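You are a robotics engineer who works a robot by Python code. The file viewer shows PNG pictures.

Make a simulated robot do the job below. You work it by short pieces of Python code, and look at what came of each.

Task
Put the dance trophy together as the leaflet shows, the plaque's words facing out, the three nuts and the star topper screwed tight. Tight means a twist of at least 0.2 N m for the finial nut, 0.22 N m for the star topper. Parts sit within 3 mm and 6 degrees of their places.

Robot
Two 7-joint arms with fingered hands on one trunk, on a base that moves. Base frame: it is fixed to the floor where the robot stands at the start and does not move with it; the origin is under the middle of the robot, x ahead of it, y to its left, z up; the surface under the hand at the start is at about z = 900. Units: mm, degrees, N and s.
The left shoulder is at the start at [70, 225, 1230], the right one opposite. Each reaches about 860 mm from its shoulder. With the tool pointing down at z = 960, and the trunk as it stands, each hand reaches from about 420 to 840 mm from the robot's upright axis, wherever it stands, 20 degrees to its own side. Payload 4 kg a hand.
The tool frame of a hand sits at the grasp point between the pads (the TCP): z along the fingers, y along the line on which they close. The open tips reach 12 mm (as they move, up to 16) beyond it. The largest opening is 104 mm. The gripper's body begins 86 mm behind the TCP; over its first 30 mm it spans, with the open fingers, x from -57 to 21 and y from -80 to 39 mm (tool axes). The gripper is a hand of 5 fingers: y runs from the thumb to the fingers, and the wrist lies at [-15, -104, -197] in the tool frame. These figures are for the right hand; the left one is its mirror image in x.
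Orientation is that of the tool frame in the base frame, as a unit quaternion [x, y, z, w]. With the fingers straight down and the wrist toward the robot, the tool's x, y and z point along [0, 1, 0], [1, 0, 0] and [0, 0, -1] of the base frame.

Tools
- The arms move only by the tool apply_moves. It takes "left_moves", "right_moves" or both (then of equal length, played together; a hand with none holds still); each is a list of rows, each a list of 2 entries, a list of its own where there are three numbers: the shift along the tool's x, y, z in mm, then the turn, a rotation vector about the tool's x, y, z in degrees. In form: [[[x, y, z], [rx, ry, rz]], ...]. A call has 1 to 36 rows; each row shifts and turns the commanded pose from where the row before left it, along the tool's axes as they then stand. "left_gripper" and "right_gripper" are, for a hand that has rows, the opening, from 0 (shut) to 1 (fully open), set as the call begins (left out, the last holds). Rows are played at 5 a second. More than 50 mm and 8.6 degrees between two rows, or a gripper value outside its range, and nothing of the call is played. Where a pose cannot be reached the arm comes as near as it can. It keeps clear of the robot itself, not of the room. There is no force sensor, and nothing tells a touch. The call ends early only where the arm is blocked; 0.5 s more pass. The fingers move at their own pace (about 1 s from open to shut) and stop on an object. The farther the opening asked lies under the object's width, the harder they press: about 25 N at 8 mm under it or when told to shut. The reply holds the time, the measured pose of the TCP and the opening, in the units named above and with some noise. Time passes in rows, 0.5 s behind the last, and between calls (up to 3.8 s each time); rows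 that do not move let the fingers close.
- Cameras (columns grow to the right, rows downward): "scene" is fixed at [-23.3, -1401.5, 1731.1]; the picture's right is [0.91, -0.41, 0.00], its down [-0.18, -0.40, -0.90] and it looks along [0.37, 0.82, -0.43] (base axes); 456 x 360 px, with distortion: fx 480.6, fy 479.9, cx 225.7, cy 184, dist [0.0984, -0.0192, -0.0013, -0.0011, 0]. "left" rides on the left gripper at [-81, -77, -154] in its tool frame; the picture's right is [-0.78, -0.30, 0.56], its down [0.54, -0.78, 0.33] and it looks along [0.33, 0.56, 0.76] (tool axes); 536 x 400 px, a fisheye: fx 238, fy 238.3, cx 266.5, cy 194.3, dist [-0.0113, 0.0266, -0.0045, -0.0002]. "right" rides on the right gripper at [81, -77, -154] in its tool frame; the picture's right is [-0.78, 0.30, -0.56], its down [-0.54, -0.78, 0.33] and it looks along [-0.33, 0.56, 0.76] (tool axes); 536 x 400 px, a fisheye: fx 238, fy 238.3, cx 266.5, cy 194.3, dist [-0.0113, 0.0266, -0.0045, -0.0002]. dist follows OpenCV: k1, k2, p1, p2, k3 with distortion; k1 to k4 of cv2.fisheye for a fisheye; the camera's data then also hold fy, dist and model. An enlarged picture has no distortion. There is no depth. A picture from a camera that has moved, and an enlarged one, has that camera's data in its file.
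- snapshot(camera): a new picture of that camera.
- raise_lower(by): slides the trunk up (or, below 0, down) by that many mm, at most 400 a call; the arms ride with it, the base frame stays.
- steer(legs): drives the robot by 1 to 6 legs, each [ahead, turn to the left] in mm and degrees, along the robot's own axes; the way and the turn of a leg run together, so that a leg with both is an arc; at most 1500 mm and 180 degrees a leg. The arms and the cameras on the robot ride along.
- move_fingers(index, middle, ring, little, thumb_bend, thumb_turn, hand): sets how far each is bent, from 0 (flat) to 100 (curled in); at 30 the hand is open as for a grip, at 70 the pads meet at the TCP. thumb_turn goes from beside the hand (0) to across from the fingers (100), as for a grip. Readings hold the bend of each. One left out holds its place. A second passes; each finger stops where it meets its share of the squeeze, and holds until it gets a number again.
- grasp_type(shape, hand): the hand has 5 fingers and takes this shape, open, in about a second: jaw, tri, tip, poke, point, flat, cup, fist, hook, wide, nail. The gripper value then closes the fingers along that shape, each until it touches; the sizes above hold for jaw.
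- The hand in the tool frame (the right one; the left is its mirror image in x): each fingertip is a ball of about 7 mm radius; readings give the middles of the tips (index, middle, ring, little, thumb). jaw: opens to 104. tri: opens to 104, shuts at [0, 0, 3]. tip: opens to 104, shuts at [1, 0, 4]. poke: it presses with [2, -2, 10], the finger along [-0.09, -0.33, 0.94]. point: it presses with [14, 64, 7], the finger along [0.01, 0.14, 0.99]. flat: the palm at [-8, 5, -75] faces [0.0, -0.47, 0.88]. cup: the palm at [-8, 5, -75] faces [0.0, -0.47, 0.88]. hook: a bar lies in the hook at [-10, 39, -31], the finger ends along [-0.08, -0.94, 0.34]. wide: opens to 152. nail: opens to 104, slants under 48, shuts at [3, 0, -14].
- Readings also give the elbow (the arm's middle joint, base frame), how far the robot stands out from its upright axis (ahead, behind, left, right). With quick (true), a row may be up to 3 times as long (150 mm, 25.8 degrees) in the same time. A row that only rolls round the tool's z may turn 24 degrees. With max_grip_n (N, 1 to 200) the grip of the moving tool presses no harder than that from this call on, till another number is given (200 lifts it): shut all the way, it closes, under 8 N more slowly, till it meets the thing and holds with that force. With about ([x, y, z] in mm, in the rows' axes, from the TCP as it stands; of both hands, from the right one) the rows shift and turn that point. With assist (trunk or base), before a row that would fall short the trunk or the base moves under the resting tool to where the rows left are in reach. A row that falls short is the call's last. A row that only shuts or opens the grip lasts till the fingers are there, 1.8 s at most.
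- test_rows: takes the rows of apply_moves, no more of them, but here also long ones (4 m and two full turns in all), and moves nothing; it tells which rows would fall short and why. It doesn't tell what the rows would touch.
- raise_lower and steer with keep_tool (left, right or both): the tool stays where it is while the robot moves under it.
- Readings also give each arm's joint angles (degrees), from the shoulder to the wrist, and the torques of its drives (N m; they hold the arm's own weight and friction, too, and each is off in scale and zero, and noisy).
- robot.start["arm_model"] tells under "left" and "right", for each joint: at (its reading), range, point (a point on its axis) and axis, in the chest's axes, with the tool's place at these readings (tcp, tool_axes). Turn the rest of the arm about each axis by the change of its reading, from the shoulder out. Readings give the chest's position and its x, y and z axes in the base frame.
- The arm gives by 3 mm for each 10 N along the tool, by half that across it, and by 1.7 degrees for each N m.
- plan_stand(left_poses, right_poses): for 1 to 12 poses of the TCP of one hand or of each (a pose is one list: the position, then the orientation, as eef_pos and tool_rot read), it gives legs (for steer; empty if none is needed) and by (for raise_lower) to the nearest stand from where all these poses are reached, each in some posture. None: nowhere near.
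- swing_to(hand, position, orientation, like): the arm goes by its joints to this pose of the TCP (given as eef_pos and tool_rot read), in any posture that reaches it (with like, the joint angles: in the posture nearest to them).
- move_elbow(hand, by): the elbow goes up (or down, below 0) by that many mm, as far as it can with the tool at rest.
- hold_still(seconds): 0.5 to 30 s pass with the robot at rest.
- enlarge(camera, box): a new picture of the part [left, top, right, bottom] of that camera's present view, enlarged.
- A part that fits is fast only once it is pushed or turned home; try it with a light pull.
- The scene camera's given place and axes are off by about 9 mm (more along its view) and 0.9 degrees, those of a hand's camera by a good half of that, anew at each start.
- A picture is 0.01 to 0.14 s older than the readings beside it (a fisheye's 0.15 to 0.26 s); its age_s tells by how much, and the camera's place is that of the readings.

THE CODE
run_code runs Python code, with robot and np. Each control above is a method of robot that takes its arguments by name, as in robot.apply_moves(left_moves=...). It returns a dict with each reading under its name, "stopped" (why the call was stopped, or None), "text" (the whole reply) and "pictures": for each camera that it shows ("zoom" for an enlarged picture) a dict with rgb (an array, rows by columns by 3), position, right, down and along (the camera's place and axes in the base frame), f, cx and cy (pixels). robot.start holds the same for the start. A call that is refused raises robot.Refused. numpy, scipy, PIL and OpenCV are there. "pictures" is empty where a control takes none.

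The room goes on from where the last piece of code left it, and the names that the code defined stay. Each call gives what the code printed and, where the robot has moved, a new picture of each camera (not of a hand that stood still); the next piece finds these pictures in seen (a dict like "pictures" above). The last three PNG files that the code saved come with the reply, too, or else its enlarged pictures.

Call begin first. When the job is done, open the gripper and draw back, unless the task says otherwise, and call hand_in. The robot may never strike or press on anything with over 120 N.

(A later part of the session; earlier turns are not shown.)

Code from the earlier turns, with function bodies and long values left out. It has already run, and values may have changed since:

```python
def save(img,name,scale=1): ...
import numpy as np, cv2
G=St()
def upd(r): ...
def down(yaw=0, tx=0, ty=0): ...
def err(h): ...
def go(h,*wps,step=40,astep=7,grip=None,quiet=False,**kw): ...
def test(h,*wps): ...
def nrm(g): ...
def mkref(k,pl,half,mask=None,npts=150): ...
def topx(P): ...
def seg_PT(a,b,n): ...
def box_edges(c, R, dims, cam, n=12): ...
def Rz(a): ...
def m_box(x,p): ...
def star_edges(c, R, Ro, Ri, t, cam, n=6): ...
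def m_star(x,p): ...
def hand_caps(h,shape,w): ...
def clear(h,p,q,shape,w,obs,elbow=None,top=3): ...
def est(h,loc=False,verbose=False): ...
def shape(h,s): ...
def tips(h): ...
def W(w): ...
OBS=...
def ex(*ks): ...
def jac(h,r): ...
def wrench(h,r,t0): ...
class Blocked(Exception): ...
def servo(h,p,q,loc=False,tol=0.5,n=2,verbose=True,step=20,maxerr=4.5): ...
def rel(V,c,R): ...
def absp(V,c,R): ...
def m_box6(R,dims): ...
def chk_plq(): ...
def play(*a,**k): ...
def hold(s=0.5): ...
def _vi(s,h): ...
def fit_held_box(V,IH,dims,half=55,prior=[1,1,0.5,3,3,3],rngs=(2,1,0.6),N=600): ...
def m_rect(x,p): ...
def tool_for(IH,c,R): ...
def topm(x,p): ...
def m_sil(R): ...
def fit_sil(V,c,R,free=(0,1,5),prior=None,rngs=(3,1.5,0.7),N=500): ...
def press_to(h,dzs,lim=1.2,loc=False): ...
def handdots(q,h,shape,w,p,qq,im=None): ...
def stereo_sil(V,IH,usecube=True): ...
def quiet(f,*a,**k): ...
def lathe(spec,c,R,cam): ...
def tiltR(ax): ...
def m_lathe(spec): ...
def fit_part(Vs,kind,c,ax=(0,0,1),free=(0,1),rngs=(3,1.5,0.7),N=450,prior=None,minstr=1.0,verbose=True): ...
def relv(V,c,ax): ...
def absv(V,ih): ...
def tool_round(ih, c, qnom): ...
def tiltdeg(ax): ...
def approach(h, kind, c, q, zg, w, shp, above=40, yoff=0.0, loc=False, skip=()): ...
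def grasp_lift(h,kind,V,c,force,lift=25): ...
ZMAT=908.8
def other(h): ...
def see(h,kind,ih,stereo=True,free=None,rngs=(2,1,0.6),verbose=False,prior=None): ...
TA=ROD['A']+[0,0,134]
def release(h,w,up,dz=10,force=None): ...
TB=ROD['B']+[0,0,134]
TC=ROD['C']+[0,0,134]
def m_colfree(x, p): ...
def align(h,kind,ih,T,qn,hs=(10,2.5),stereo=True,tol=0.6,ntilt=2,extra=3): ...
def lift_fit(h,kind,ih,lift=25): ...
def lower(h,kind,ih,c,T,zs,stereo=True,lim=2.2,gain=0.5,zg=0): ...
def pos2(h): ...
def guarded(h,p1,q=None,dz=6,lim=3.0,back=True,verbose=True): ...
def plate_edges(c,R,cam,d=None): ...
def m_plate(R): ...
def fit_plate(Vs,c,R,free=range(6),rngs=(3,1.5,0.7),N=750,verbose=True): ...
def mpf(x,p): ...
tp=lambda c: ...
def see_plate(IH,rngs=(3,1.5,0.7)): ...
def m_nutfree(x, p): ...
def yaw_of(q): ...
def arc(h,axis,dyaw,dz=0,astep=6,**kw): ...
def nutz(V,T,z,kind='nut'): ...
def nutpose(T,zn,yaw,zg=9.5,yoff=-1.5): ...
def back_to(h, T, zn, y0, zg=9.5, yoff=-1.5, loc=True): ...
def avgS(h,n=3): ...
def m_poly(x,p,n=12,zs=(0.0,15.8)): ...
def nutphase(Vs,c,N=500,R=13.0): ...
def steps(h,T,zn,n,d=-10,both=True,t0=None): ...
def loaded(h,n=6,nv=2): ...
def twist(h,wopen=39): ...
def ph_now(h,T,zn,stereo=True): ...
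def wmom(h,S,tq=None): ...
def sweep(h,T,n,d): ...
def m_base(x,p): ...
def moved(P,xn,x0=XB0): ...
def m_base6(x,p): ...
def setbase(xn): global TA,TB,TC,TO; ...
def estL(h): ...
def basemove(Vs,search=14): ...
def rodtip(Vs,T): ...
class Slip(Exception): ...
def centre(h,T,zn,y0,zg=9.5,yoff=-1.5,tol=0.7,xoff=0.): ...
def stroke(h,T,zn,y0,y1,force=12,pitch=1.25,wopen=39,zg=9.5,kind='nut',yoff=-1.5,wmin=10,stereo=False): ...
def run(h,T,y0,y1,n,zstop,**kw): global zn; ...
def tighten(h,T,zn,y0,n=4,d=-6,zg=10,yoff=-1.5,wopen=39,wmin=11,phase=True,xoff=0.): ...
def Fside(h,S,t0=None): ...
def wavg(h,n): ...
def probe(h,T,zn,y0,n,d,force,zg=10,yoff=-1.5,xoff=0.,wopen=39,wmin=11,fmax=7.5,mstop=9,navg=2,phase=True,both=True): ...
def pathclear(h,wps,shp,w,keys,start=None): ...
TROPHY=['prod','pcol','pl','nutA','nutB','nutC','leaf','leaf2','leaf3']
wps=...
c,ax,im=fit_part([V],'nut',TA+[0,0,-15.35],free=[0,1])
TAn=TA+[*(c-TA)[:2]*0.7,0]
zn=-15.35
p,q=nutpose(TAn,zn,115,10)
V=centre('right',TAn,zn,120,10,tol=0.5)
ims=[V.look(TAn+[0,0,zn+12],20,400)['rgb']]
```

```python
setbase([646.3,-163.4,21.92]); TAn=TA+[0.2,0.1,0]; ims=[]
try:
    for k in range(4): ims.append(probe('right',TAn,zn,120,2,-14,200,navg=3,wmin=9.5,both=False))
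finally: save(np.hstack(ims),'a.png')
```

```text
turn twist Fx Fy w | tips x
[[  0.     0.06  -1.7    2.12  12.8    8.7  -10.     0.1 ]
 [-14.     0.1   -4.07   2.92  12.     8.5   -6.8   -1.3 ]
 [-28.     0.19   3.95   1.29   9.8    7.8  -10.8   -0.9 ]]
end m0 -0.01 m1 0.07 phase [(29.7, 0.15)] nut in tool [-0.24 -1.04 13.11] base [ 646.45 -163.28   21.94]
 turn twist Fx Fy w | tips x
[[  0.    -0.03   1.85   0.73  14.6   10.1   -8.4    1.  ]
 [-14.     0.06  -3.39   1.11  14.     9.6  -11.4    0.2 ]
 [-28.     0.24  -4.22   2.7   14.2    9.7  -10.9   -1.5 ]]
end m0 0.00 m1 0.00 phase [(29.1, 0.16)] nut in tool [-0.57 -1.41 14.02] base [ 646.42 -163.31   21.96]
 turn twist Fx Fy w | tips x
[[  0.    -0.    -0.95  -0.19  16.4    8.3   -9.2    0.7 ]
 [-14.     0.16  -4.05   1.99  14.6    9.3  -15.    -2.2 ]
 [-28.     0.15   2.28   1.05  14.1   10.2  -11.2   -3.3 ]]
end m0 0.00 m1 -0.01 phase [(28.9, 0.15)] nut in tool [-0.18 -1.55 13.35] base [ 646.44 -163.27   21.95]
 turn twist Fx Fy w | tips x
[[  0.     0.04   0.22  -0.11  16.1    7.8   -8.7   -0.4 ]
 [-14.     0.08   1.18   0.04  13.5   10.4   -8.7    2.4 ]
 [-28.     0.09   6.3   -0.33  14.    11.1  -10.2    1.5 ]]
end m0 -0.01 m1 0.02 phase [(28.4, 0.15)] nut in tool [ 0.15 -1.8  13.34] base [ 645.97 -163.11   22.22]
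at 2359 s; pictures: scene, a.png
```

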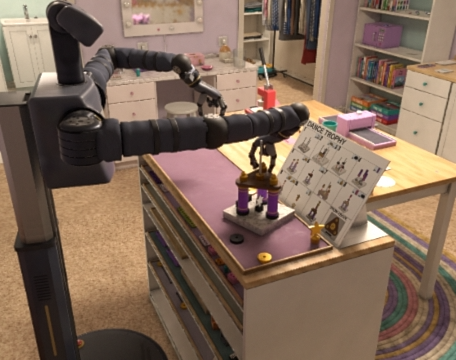

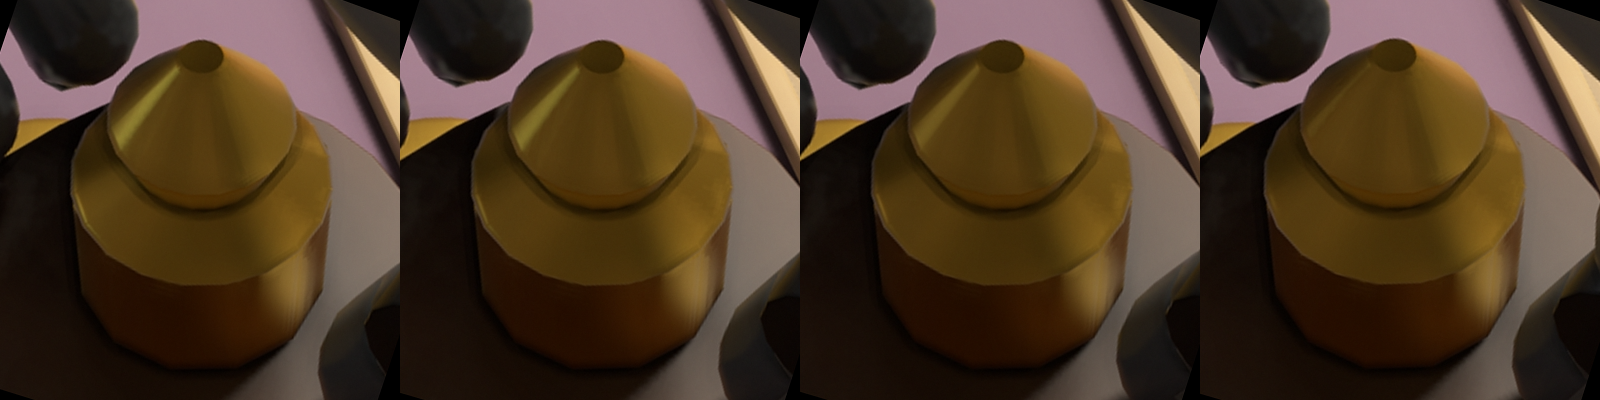

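```python
V=est('right',True); x=basemove([V])[0]; setbase((x+G.xb)/2 if False else x); TAn=TA+[0.2,0.1,0]; ims=[]
try:
    for k in range(3):
        centre('right',TAn,zn,121,10,tol=0.5,xoff=-0.5)
        ims.append(probe('right',TAn,zn,121,2,-16.5,200,navg=4,wmin=9.5,both=False,xoff=-0.5))
finally: save(np.hstack(ims),'a.png')
```

```text
turn twist Fx Fy w | tips x
[[ -0.    -0.05  -0.07   0.96  14.    10.5   -7.2    1.8 ]
 [-16.5    0.09  -4.69   1.64  14.4    7.9   -9.8   -0.3 ]
 [-33.     0.24  -4.81   2.57  13.5    9.   -10.9   -2.8 ]]
end m0 -0.00 m1 0.07 phase [(29.5, 0.15)] nut in tool [-0.09 -1.32 12.61] base [ 646.21 -162.94   22.16]
 turn twist Fx Fy w | tips x
[[ -0.    -0.02  -0.23  -0.43  16.1    7.9   -8.1   -1.  ]
 [-16.5    0.09   0.87   1.38  13.6    9.8   -9.4    0.5 ]
 [-33.     0.08   7.71  -2.68  13.1    9.8   -7.3   -0.5 ]]
side force m0 -0.01 m1 0.04 phase [(28.0, 0.15)] nut in tool [-1.01 -1.62 13.44] base [ 645.77 -162.85   22.42]
 turn twist Fx Fy w | tips x
[[ -0.    -0.2   -0.26   1.52  13.8    8.7   -7.6    1.7 ]
 [-16.5    0.03  -3.58   2.96  13.2   10.2   -8.4   -1.  ]
 [-33.     0.08  -2.32   0.8   12.6    9.8  -13.5   -1.4 ]]
end m0 0.08 m1 0.01 phase [(27.8, 0.16)] nut in tool [-0.43 -1.83 14.32] base [ 645.73 -162.84   22.41]
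at 2419 s; pictures: scene, a.png
```

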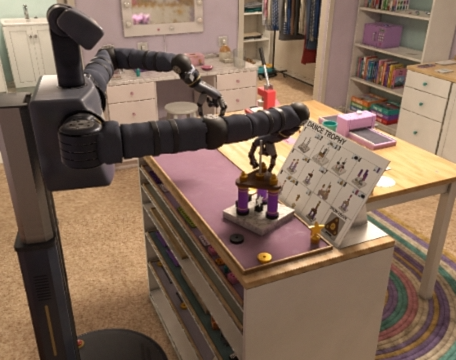

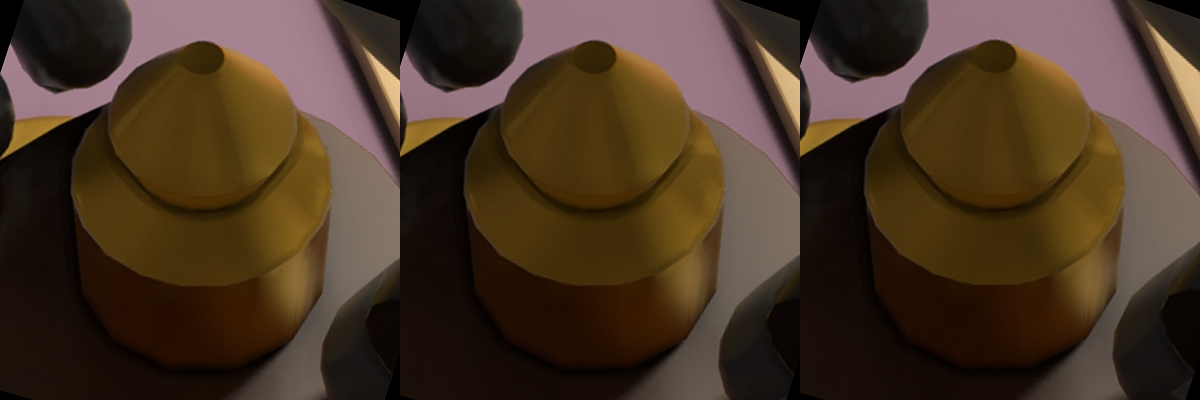

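```python
V=est('right',True); setbase(basemove([V])[0]); TAn=TA+[0.2,0.1,0]
print(test('right',nutpose(TAn,zn,128,10)))
print(test('right',nutpose(TAn,zn,131,10)))
```

```text
every row is in reach
right fingertips at the last pose, as now bent (base frame): [[654.0, -101.0, 1061.0], [669.0, -91.0, 1061.0], [702.0, -107.0, 1120.0], [712.0, -101.0, 1127.0], [695.0, -138.0, 1063.0]]
right hand would fall short: row 1 (row 1: joint 4 at its end (1 is at the shoulder); short by 2.0 mm and 5.0 degrees; no clear posture reaches the last pose from here; it does with the base 100.0 mm ahead and 0.0 to the left; it does with the tool turned by [-1.0, -15.0, 0.0] degrees about the base axes; with assist the robot looks for a place from which the rows are in reach)
right fingertips at the last pose, as now bent (base frame): [[653.0, -103.0, 1061.0], [668.0, -91.0, 1061.0], [701.0, -105.0, 1120.0], [711.0, -100.0, 1127.0], [696.0, -137.0, 1063.0]]
at 2419 s; pictures: scene, 8162_zoom.png, 8163_zoom.png, 8164_zoom.png
```

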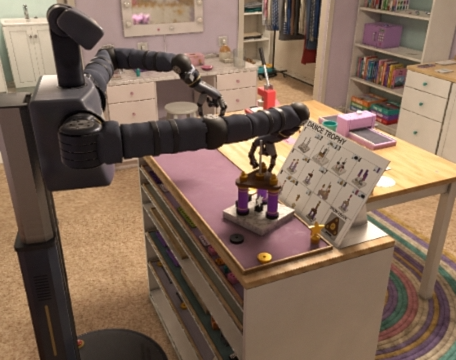

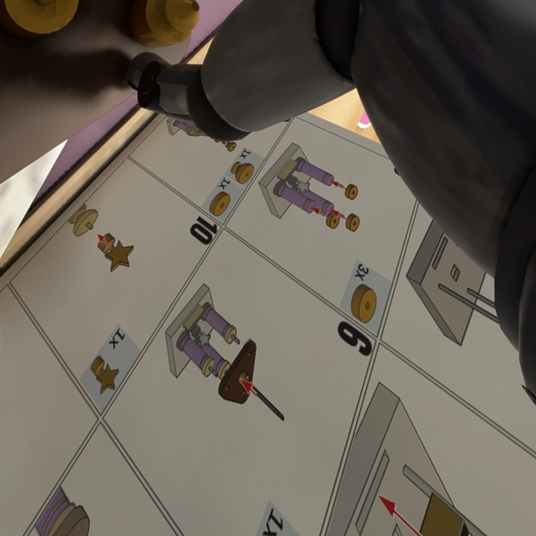

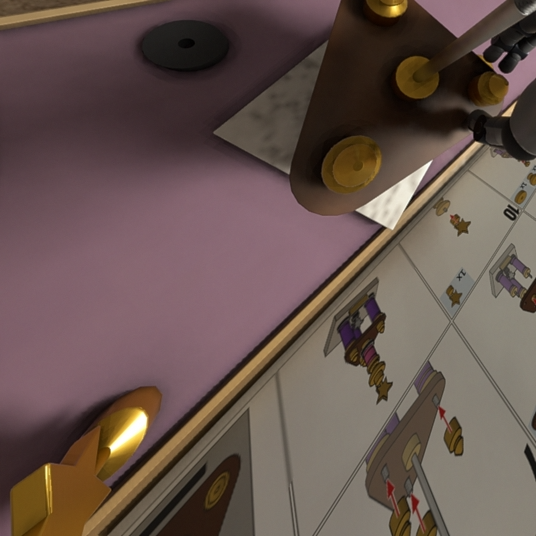

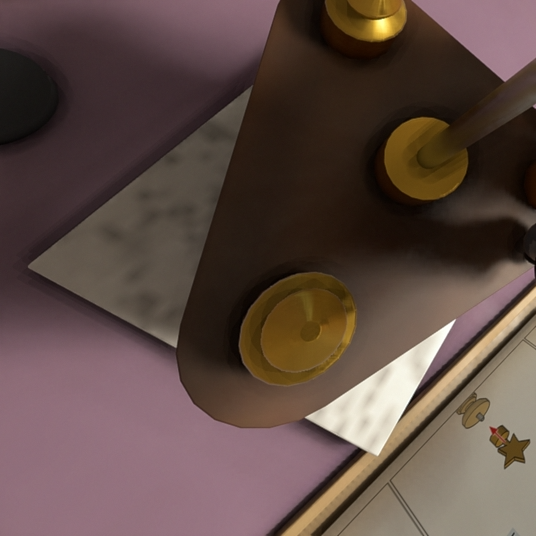

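```python
ims=[]
try:
    centre('right',TAn,zn,126,10,tol=0.5)
    for k in range(2):
        ims.append(probe('right',TAn,zn,126,2,-15,200,navg=4,wmin=9.5,both=False))
finally: save(np.hstack(ims),'a.png')
```

```text
time_s: 2421.0
left_eef_pos: [640.4, 233.0, 1137.9]
left_tool_rot: [0.792, 0.61, -0.001, 0.001]
left_gripper_width: 48.8
left_shape: tri
left_bend: [51.0, 51.0, 95.0, 96.0, 51.0, 100.0]
left_fingertips: [[-9.2, 31.3, 4.8], [9.4, 32.2, 4.5], [24.5, -7.0, -55.0], [35.1, -8.0, -61.5], [0.1, -32.4, 2.8]]
left_joint angles: [122.3, 75.3, -116.0, 118.0, 75.7, -61.9, 42.2]
left_joint torques: [7.09, -7.08, 5.06, -1.09, -0.48, 0.38, 0.08]
left_elbow: [332.1, 502.5, 1325.1]
right_eef_pos: [676.4, -117.1, 1067.1]
right_tool_rot: [-0.309, 0.951, -0.002, 0.001]
right_gripper_width: 40.2
right_shape: tri
right_bend: [55.0, 55.0, 95.0, 96.0, 54.0, 100.0]
right_fingertips: [[8.8, 27.6, 2.7], [-9.4, 26.1, 3.3], [-24.7, -6.7, -55.2], [-35.8, -8.7, -62.8], [-0.4, -26.9, 2.1]]
right_joint angles: [88.7, -7.6, -91.3, 12.9, 124.6, -103.7, -111.8]
right_joint torques: [14.82, -0.57, 2.54, -0.38, 0.63, -0.38, 0.1]
right_elbow: [440.7, -228.3, 1273.0]
right hand out of reach, approached as far as the arm can: row 1 (row 1: the arm is stretched; short by 6.0 mm and 0.0 degrees)
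right joints allow a turn about the tool's z of: [230.0, 0.0]
trunk travel left (down, up): [-775.0, 165.0]
robot x, y, heading: [80.7, -7.2, -9.8]
stands out: [750.0, 270.0, 612.0, 308.0]
chest position: [80.5, 0.9, 1280.8]
chest axes: [[0.9845, -0.1756, -0.0002], [0.1756, 0.9845, -0.0003], [0.0002, 0.0003, 1.0]]
Traceback (most recent call last):
  File "code168", line 6, in <module>
    finally: save(np.hstack(ims),'a.png')
                  ~~~~~~~~~^^^^^
ValueError: need at least one array to concatenate
at 2421 s; pictures: scene, right, 8171_zoom.png, 8172_zoom.png, 8173_zoom.png
```

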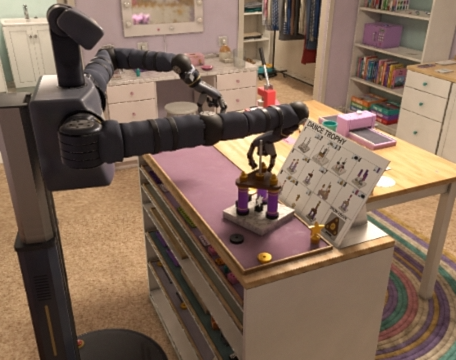

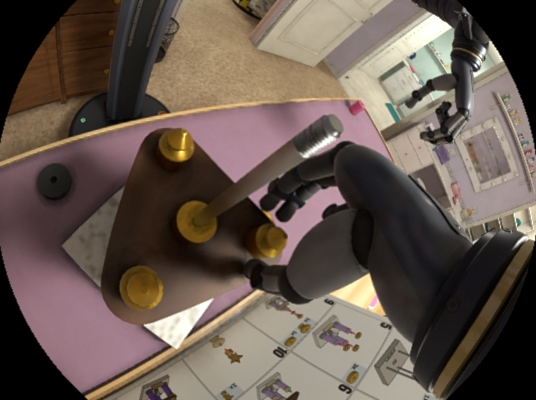

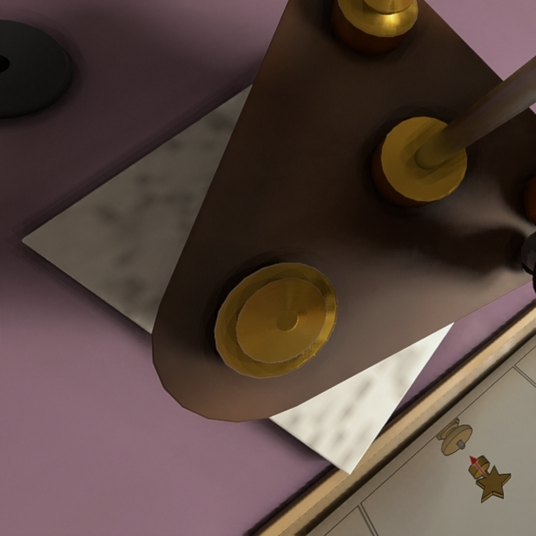

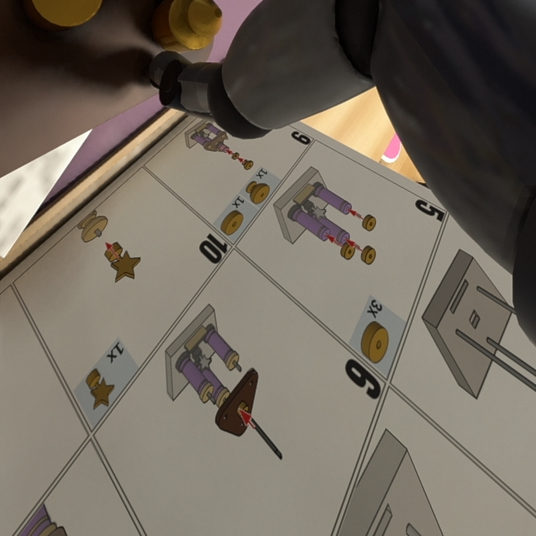

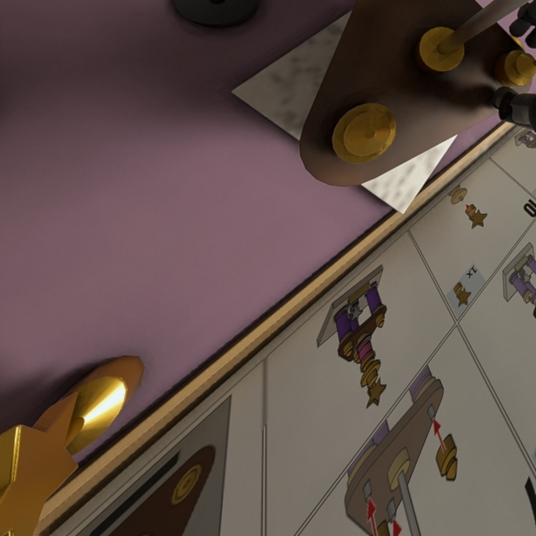

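```python
V=est('right',True,True); print(V.q.inv().apply(TAn+[0,0,zn]-V.p),V.p-G.cmd['right'][0],basemove([V]))
arc('right',TAn[:2],-8); V=est('right',True); print(V.q.inv().apply(TAn+[0,0,zn]-V.p),V.p-G.cmd['right'][0],yaw_of(V.q))
G.cmd['right']=(V.p,V.q)
V=centre('right',TAn,zn,112,10,tol=0.5); print(V.q.inv().apply(TAn+[0,0,zn]-V.p),basemove([V]))
def nutpose(T,zn,yaw,zg=9.5,yoff=-1.5):
    q=down(yaw,0,G.ty); return np.asarray(T,float)+[0,0,zn+zg]-q.apply([0,yoff,3.5]),q
for G.ty in (4,-4):
    p,q=nutpose(TAn,zn,127,10); print(G.ty,p+q.apply([-15,-104,-197]),[clear('right',*nutpose(TAn,zn,y,10.5),'tri',40,{k:OBS[k] for k in ['prod','pl']},top=2) for y in (127,97)])
G.ty=0
```

```text
loc right [15, 92, 37] corr [ 0.35  0.35 -1.11 -0.05  0.    0.05] res 0.044
[-2.05 -3.49 13.83] [-2.86  0.46  0.31] (array([ 645.86, -162.78,   22.37]), 15, 0.13856361002916628)
[-2.69 -3.49 14.57] [-3.38  0.54  1.05] 118.21773291369058
[-0.88 -1.6  13.07] (array([ 645.71, -162.75,   22.5 ]), 15, 0.08539748933405633)
4 [ 764.74 -183.06 1261.42] [[(2.4, 'pl', 5), (35.6, 'prod', 12)], [(2.5, 'pl', 14), (19.8, 'prod', 12)]]
-4 [ 742.4  -199.9  1263.51] [[(2.4, 'pl', 2), (22.7, 'prod', 12)], [(2.4, 'pl', 2), (9.8, 'prod', 12)]]
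at 2426 s; pictures: scene, right, 8204_zoom.png, 8205_zoom.png, 8206_zoom.png
```

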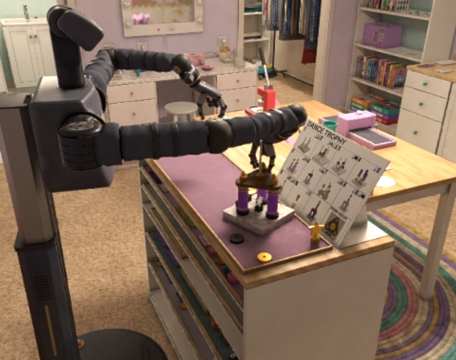

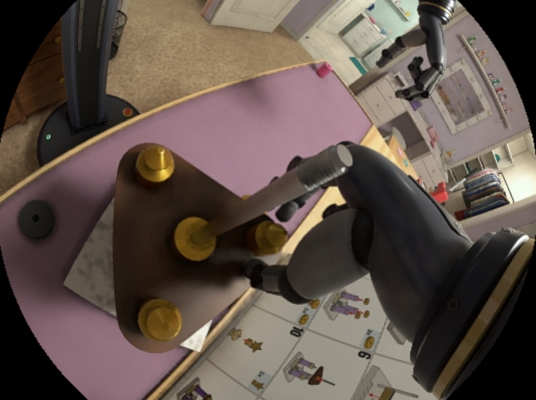

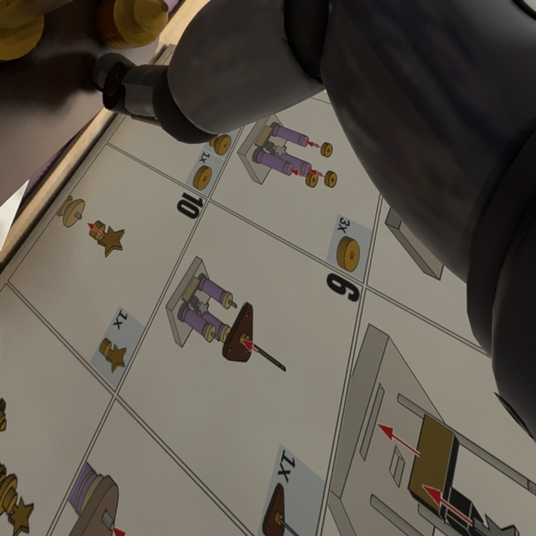

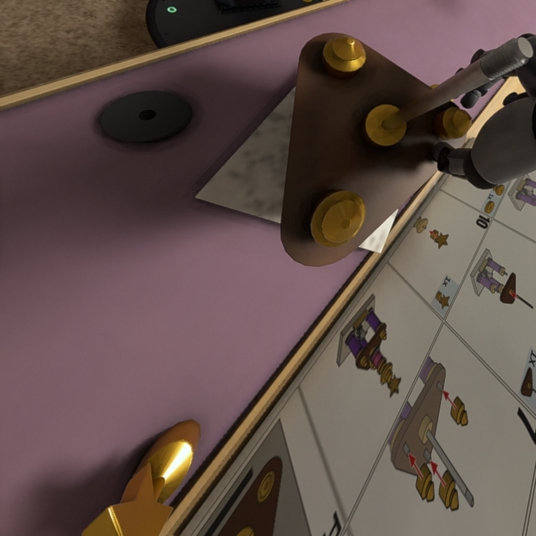

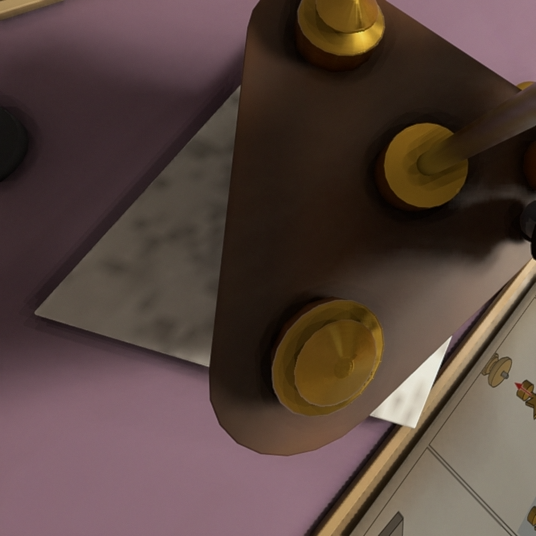

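```python
G.ty=-4; ims=[]
try:
    go('right',nutpose(TAn,zn,112,10.3),quiet=True)
    centre('right',TAn,zn,127,10.3,tol=0.5); print(G.S['right_joint angles'])
    for k in range(2):
        ims.append(probe('right',TAn,zn,127,2,-15,200,zg=10.3,navg=4,wmin=9.5,both=False))
finally:
    G.ty=0
    if ims: save(np.hstack(ims),'a.png')
```

```text
[88.8, -11.7, -95.3, 4.2, 128.0, -106.0, -115.6]
 turn twist Fx Fy w | tips x
[[  0.     0.04   1.51   0.64  15.1   11.6   -8.4   -0.4 ]
 [-15.     0.05  -3.22   0.51  13.9    8.7   -8.1    2.1 ]
 [-30.     0.13  -5.99   0.69  13.5    7.4   -8.9   -1.9 ]]
end m0 0.04 m1 -0.00 phase [(28.8, 0.17)] nut in tool [-1.82 -2.53 13.57] base [ 645.89 -162.77   22.36]
time_s: 2465.8
left_eef_pos: [641.0, 231.1, 1137.6]
left_tool_rot: [0.792, 0.61, -0.001, 0.001]
left_gripper_width: 48.8
left_shape: tri
left_bend: [51.0, 51.0, 95.0, 96.0, 51.0, 100.0]
left_fingertips: [[-9.2, 31.3, 4.8], [9.4, 32.2, 4.5], [24.5, -7.0, -55.0], [35.1, -8.0, -61.5], [0.1, -32.4, 2.8]]
left_joint angles: [122.9, 75.2, -116.6, 118.0, 75.9, -61.8, 42.2]
left_joint torques: [6.9, -7.25, 5.16, -0.85, -0.43, 0.51, 0.12]
left_elbow: [332.9, 505.9, 1324.2]
right_eef_pos: [676.4, -117.0, 1065.4]
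right_tool_rot: [-0.318, 0.948, -0.002, 0.004]
right_gripper_width: 38.9
right_shape: tri
right_bend: [55.0, 55.0, 95.0, 96.0, 55.0, 100.0]
right_fingertips: [[8.7, 26.0, 3.9], [-9.8, 26.5, 4.4], [-25.3, -7.8, -55.3], [-35.9, -8.3, -62.0], [-0.9, -28.2, 3.2]]
right_joint angles: [84.9, -13.3, -8.4, 7.8, 39.9, -111.0, -116.0]
right_joint torques: [13.98, -0.14, 1.08, 4.16, 0.65, -0.47, 0.07]
right_elbow: [438.2, -214.7, 1269.6]
right hand out of reach, approached as far as the arm can: row 1 (row 1: the arm is stretched; short by 4.0 mm and 1.0 degrees)
right joints allow a turn about the tool's z of: [0.0, 0.0]
trunk travel left (down, up): [-775.0, 165.0]
robot x, y, heading: [80.7, -7.2, -9.8]
stands out: [750.0, 270.0, 612.0, 308.0]
chest position: [81.9, 0.5, 1278.4]
chest axes: [[0.9845, -0.1756, -0.0003], [0.1756, 0.9845, -0.0002], [0.0003, 0.0001, 1.0]]
Traceback (most recent call last):
  File "code170", line 6, in <module>
    ims.append(probe('right',TAn,zn,127,2,-15,200,zg=10.3,navg=4,wmin=9.5,both=False))
               ~~~~~^^^^^^^^^^^^^^^^^^^^^^^^^^^^^^^^^^^^^^^^^^^^^^^^^^^^^^^^^^^^^^^^^
RuntimeError: move stopped or short
at 2466 s; pictures: scene, right, a.png
```

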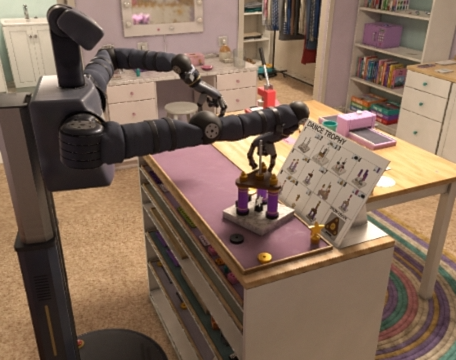

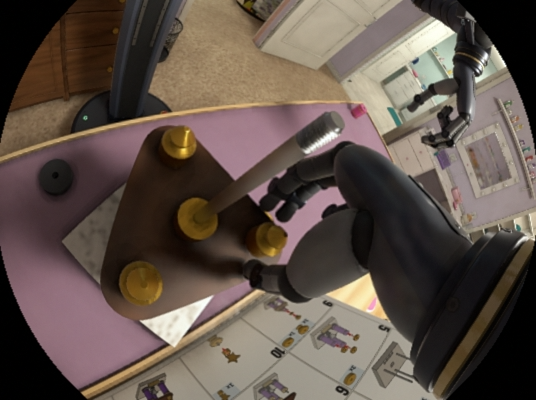

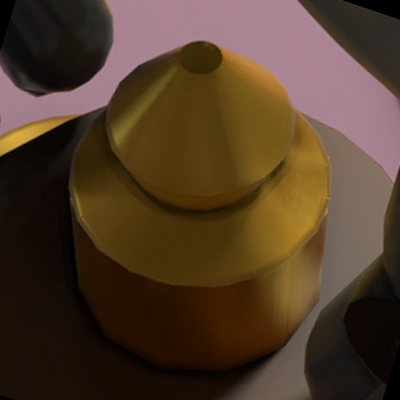

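```python
for r in G.log[-9:]:
    s=r[3]; print(s['time_s'],round(yaw_of(r[2])),s['right_gripper_width'],wmom('right',s)[:2],s['right_joint angles'])
V=est('right',True); print(V.q.inv().apply(TAn+[0,0,zn]-V.p),nutphase([V],TAn+[0,0,zn])[0],basemove([V]))
G.cmd['right']=(V.p,V.q)
for i in range(3):
    arc('right',V.p[:2],-4); print(G.S['right_elbow'],G.S['right_joint angles'],err('right'))
    if G.S['right_elbow'][2]<1235: break
```

```text
2445.8 127 37.0 (np.float64(0.07274975789487793), array([-0.81,  0.23,  0.01])) [88.6, -10.0, -92.3, 7.3, 125.6, -105.0, -113.8]
2446.8 127 37.0 (np.float64(0.09666941739016052), array([-0.9 ,  0.1 ,  0.11])) [88.7, -8.7, -92.6, 10.4, 125.9, -104.3, -112.7]
2447.9 127 37.0 (np.float64(0.13877138034199915), array([-0.77,  0.18,  0.11])) [88.5, -10.5, -92.8, 6.7, 125.7, -105.3, -114.4]
2452.0 126 13.9 (np.float64(0.10905736273100243), array([-0.81,  0.34, -0.01])) [88.6, -10.4, -92.8, 6.8, 125.7, -105.3, -114.3]
2454.5 111 12.9 (np.float64(0.1896930430740813), array([-0.55, -0.18,  0.33])) [90.2, 5.8, -95.3, 37.8, 131.5, -87.2, -91.3]
2457.1 96 12.7 (np.float64(0.24274055706830794), array([-1.19, -0.4 ,  0.54])) [90.7, 13.3, -95.3, 51.6, 129.3, -74.3, -74.6]
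2460.5 96 38.9 (np.float64(0.04612304489542486), array([-0.79,  0.19,  0.  ])) [90.8, 13.5, -95.2, 52.0, 129.2, -73.7, -74.1]
2465.1 127 38.9 (np.float64(0.028274425651850073), array([-0.82,  0.1 ,  0.04])) [85.0, -13.4, -8.4, 7.7, 39.9, -111.0, -116.1]
2465.8 127 38.9 (np.float64(-0.006050199275002798), array([-0.86,  0.13, -0.01])) [84.9, -13.3, -8.4, 7.8, 39.9, -111.0, -116.0]
[-2.16 -2.46 14.08] [(28.3, 0.15)] (array([ 645.62, -162.7 ,   22.53]), 16, 0.12849046205674597)
[438.0, -224.0, 1231.2] [78.3, -10.9, -14.7, 22.1, 48.1, -114.0, -106.6] (array([-0.21,  0.76, -0.81]), array([-0.05,  0.08, -0.06]))
at 2467 s; pictures: scene, right, 8296_zoom.png, 8297_zoom.png, 8298_zoom.png
```

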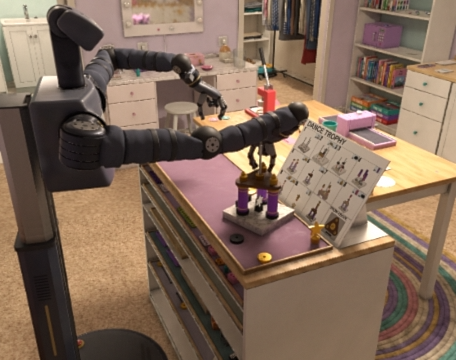

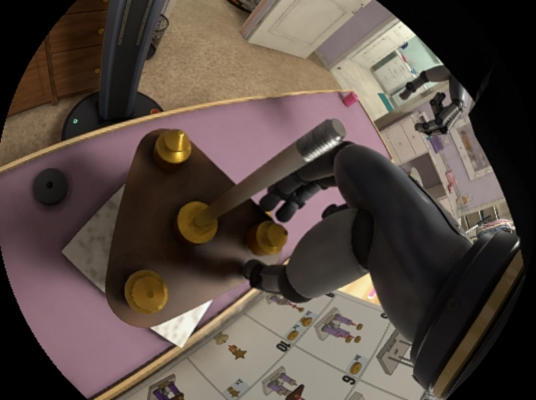

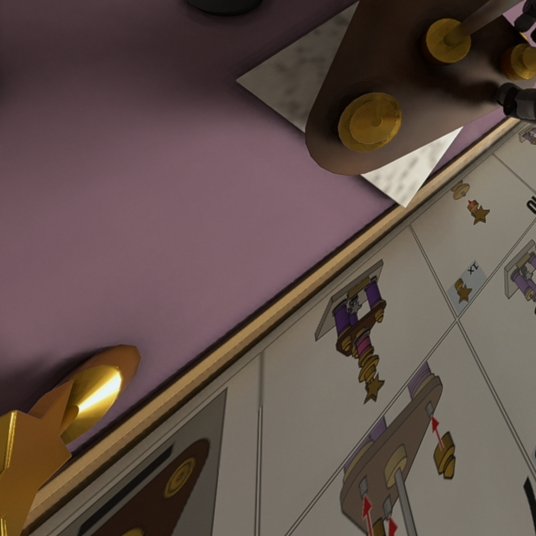

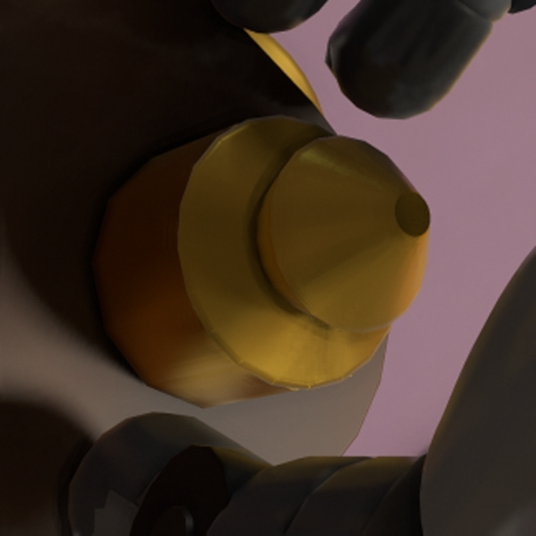

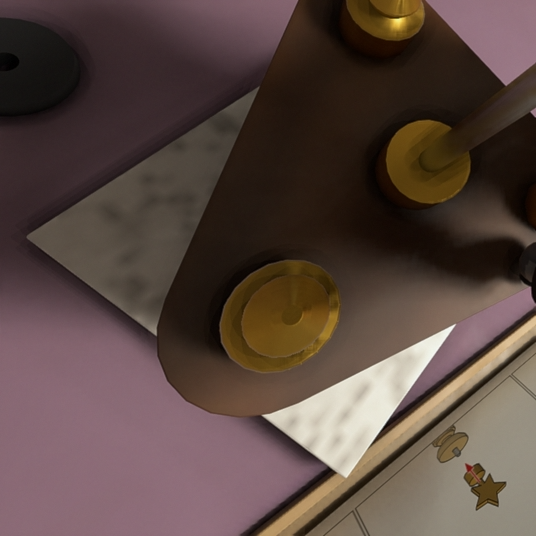

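```python
upd(robot.move_elbow(hand='right',by=50)); print(G.S['right_elbow'],G.S['right_joint angles'],err('right'))
for i in range(3):
    arc('right',V.p[:2],-4); print(G.S['right_elbow'],G.S['right_joint angles'],err('right'))
    if G.S['right_elbow'][2]<1235: break
```

```text
[438.6, -255.4, 1277.4] [89.1, -2.8, -92.5, 21.9, 127.1, -99.2, -106.2] (array([ 0.09,  0.66, -0.91]), array([-0.05,  0.08, -0.06]))
[439.5, -274.9, 1278.4] [90.2, 0.5, -96.1, 28.3, 131.3, -94.5, -101.2] (array([ 0.89, -0.74,  0.19]), array([-0.04,  0.08, -0.01]))
[432.8, -293.6, 1274.1] [90.3, 3.9, -95.4, 34.2, 131.3, -90.3, -96.0] (array([ 0.69, -1.24,  0.59]), array([ 0.37, -0.08, -0.12]))
[432.0, -305.6, 1281.0] [90.4, 6.0, -95.1, 38.3, 131.0, -86.8, -91.3] (array([ 0.99, -0.24,  0.39]), array([ 0.04, -0.16,  0.01]))
at 2471 s; pictures: scene, right
```

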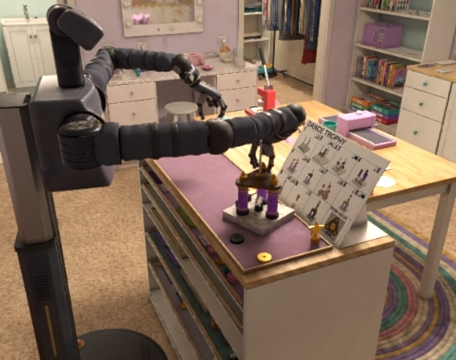

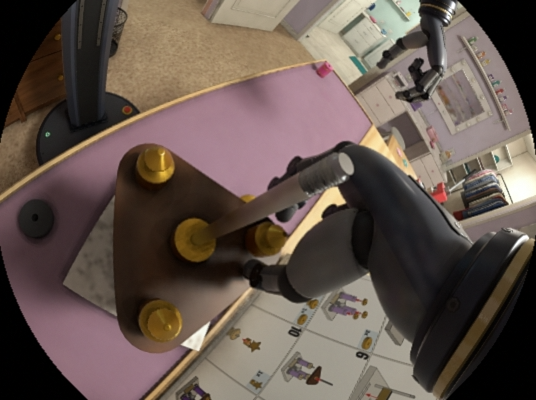

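```python
V=est('right',True); setbase(basemove([V])[0]); G.cmd['right']=(V.p,V.q); p,q=G.cmd['right']
guarded('right',p+[0,0,42],dz=11)
for k,T in zip('ABC',(TA,TB,TC)): OBS['nut'+k]=(T[0],T[1],13,1072); OBS['tip'+k]=(T[0],T[1],9,1087)
TROPHY=['prod','pcol','pl','nutA','nutB','nutC','tipA','tipB','tipC','leaf','leaf2','leaf3']
p,q=G.cmd['right']
wps=[(p+[5,10,100],q),([560,-60,1215],down(90)),([490,-250,1150],down(10))]
print(pathclear('right',wps,'tri',39,TROPHY)); go('right',*wps,step=25)
ZC=1066.5; k3=np.array([515.7,-261.9,ZMAT])
for ya in range(-90,100,10):
    q=down(ya,0,23); p=np.array([TO[0],TO[1],ZC+8.6])-q.apply([0,0,3.5])
    p2=k3+[0,0,8.6]-q.apply([0,0,3.5])
    print(ya,clear('right',p,q,'tip',52,{k:OBS[k] for k in TROPHY if k!='pcol'},top=2),clear('right',p2,q,'tip',58,{k:OBS[k] for k in ['marble','pl','rimN','colB','colC','g2']},top=2))
```

```text
lag,F [(-0.8, 0.1), (0.5, 1.0), (0.2, 0.2), (-0.3, -0.2)]
[(22.1, 'prod', 12), (39.7, 'prod', 14), (70.5, 'prod', 9)]
right t 2479.2 p [ 489.3 -250.  1151.6] err [-0.7  0.   1.6] aerr [ 0.18 -0.15 -0.59] w 38.9 J [130.0, 58.6, -123.4, 134.1, 73.0, -55.9, 61.6]
-90 [(6.3, 'tipC', 1), (7.2, 'nutC', 2)] [(17.1, 'rimN', 9), (34.1, 'pl', 20)]
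-80 [(-1.3, 'tipC', 1), (3.1, 'nutC', 2)] [(17.1, 'rimN', 9), (43.7, 'pl', 20)]
-70 [(-7.2, 'tipC', 1), (1.2, 'nutC', 2)] [(17.1, 'rimN', 9), (49.2, 'g2', 1)]
-60 [(-7.8, 'tipC', 1), (1.6, 'nutC', 2)] [(18.6, 'rimN', 9), (50.3, 'g2', 1)]
-50 [(-2.8, 'tipC', 1), (4.1, 'nutC', 2)] [(14.8, 'rimN', 14), (51.5, 'marble', 1)]
-40 [(4.4, 'tipC', 1), (7.8, 'tipB', 13)] [(10.7, 'rimN', 14), (43.5, 'marble', 1)]
-30 [(3.4, 'tipB', 13), (6.2, 'nutB', 14)] [(7.3, 'rimN', 14), (36.2, 'marble', 1)]
-20 [(0.9, 'tipB', 14), (3.0, 'nutB', 14)] [(5.0, 'rimN', 14), (29.7, 'marble', 1)]
-10 [(0.6, 'tipB', 14), (1.5, 'nutB', 14)] [(3.6, 'rimN', 14), (24.1, 'marble', 1)]
0 [(2.3, 'nutB', 14), (3.6, 'tipB', 14)] [(3.2, 'rimN', 14), (19.3, 'marble', 1)]
10 [(5.2, 'nutB', 14), (6.6, 'tipC', 9)] [(3.9, 'rimN', 14), (15.9, 'marble', 1)]
20 [(8.6, 'tipC', 10), (9.7, 'nutB', 14)] [(5.7, 'rimN', 14), (13.8, 'marble', 1)]
30 [(6.4, 'tipA', 1), (7.5, 'nutA', 2)] [(8.6, 'rimN', 14), (13.2, 'marble', 1)]
40 [(-1.1, 'tipA', 1), (3.5, 'nutA', 2)] [(12.4, 'rimN', 14), (14.0, 'marble', 1)]
50 [(-6.7, 'tipA', 1), (1.7, 'nutA', 2)] [(15.5, 'marble', 9), (16.2, 'pl', 0)]
60 [(-7.3, 'tipA', 1), (2.2, 'nutA', 2)] [(9.8, 'marble', 9), (17.8, 'pl', 0)]
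70 [(-2.1, 'tipA', 1), (4.6, 'nutA', 2)] [(6.1, 'marble', 9), (17.8, 'pl', 9)]
80 [(5.1, 'tipA', 1), (8.3, 'tipC', 13)] [(4.1, 'marble', 9), (5.5, 'pl', 9)]
90 [(3.6, 'tipC', 13), (6.6, 'nutC', 14)] [(-4.2, 'pl', 9), (3.6, 'marble', 9)]
at 2479 s; pictures: scene, right, 8309_zoom.png, 8310_zoom.png, 8311_zoom.png
```

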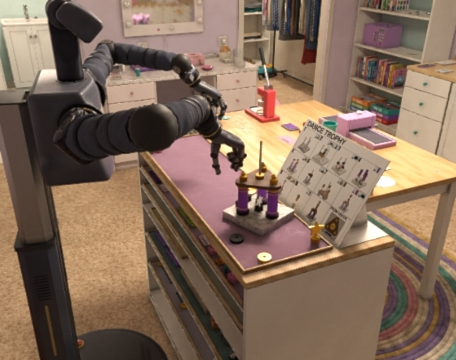

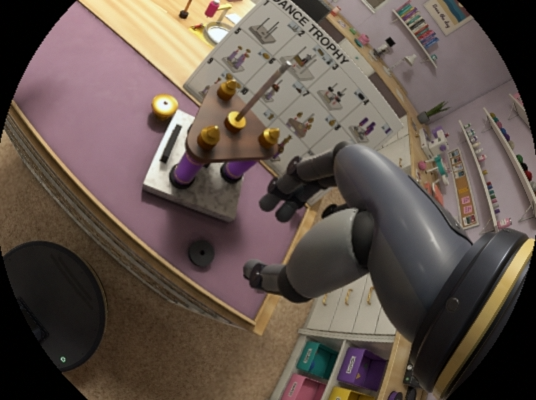

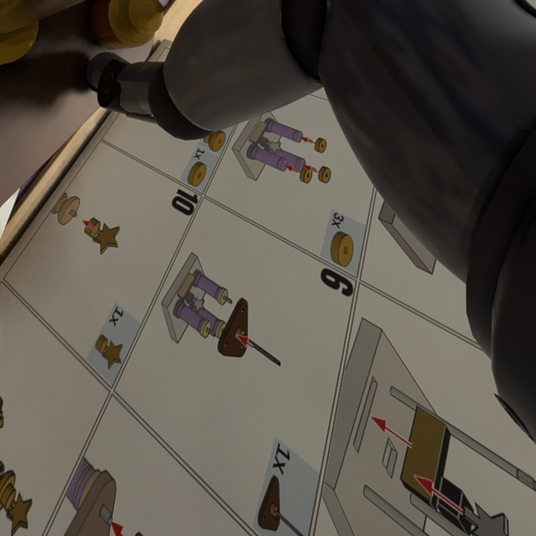

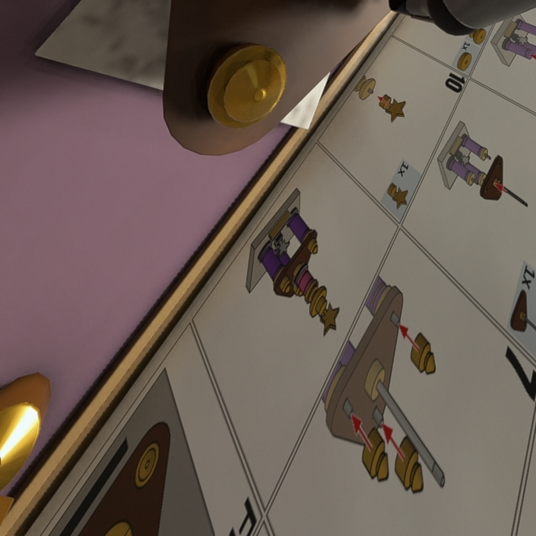

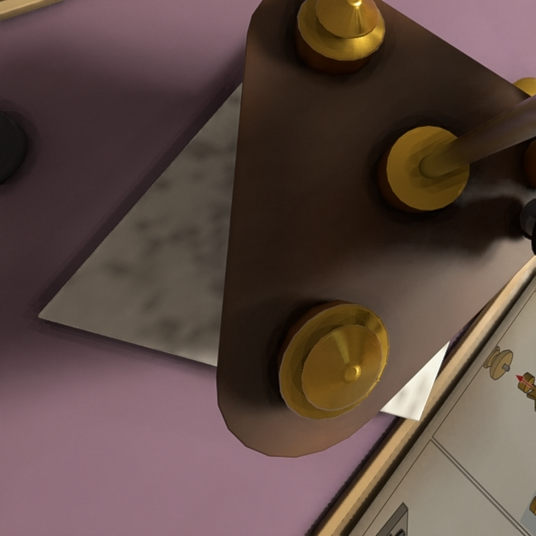

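```python
go('left',([600,30,1190],down(-20)),step=35)
VL=est('left',True,True)
lf=VL.look([835,-230,1000],190,1100)['rgb']; save(lf,'b.png')
shape('right','tip'); q=down(35,0,23)
go('right',(k3+[-10,-20,130],q),grip=W(58),step=25); go('right',(k3+[0,0,62],q),step=20)
V,c=approach('right','black',k3,q,8.6,58,'tip',above=45,loc=False); print(c)
```

```text
left t 2480.9 p [ 598.6   32.3 1189.3] err [-1.4  2.3 -0.7] aerr [-0.23  0.12  0.05] w 48.8 J [124.5, 43.5, -112.6, 120.3, 77.3, -64.3, 71.4]
loc left [18, 115, 122] corr [ 0.76  0.03  0.02 -0.03  0.02 -0.  ] res 0.023
right t 2484.0 p [ 502.5 -281.2 1038. ] err [-3.2  0.7 -0.8] aerr [-0.08 -0.06 -0.17] w 58.8 J [99.0, 65.8, -116.6, 107.4, 122.5, -38.4, -17.2]
right t 2485.4 p [ 513.1 -261.3  970.6] err [-2.6  0.6 -0.2] aerr [ 0.03 -0.09 -0.24] w 59.0 J [89.2, 59.3, -117.1, 102.3, 122.4, -29.6, -21.2]
fit [ 516.64 -263.69  908.8     0.      0.  ] n 114 inl 0.73 med 0.111
  lag,F [(0.2, 1.9), (1.1, 0.2), (0.5, 1.1), (1.3, -1.8), (1.6, 0.3)]
fit [ 516.44 -263.63  908.8     0.      0.  ] n 119 inl 0.79 med 0.075
  lag,F [(0.7, 0.2), (1.4, -0.0), (0.5, 0.3)]
fit [ 515.96 -263.63  908.8     0.      0.  ] n 120 inl 0.75 med 0.109
grasp point in tool [ 0.78 -0.17  3.29]
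right w 57.9 tips [[-0.8, 36.4, 3.1], [-9.5, -4.6, -47.4], [-25.3, -6.6, -55.2], [-35.9, -8.3, -62.0], [-0.4, -36.1, 3.0]] bend [47.0, 93.0, 95.0, 96.0, 48.0, 100.0]
[ 515.96 -263.63  908.8 ]
at 2496 s; pictures: scene, right, left, b.png, a.png
```

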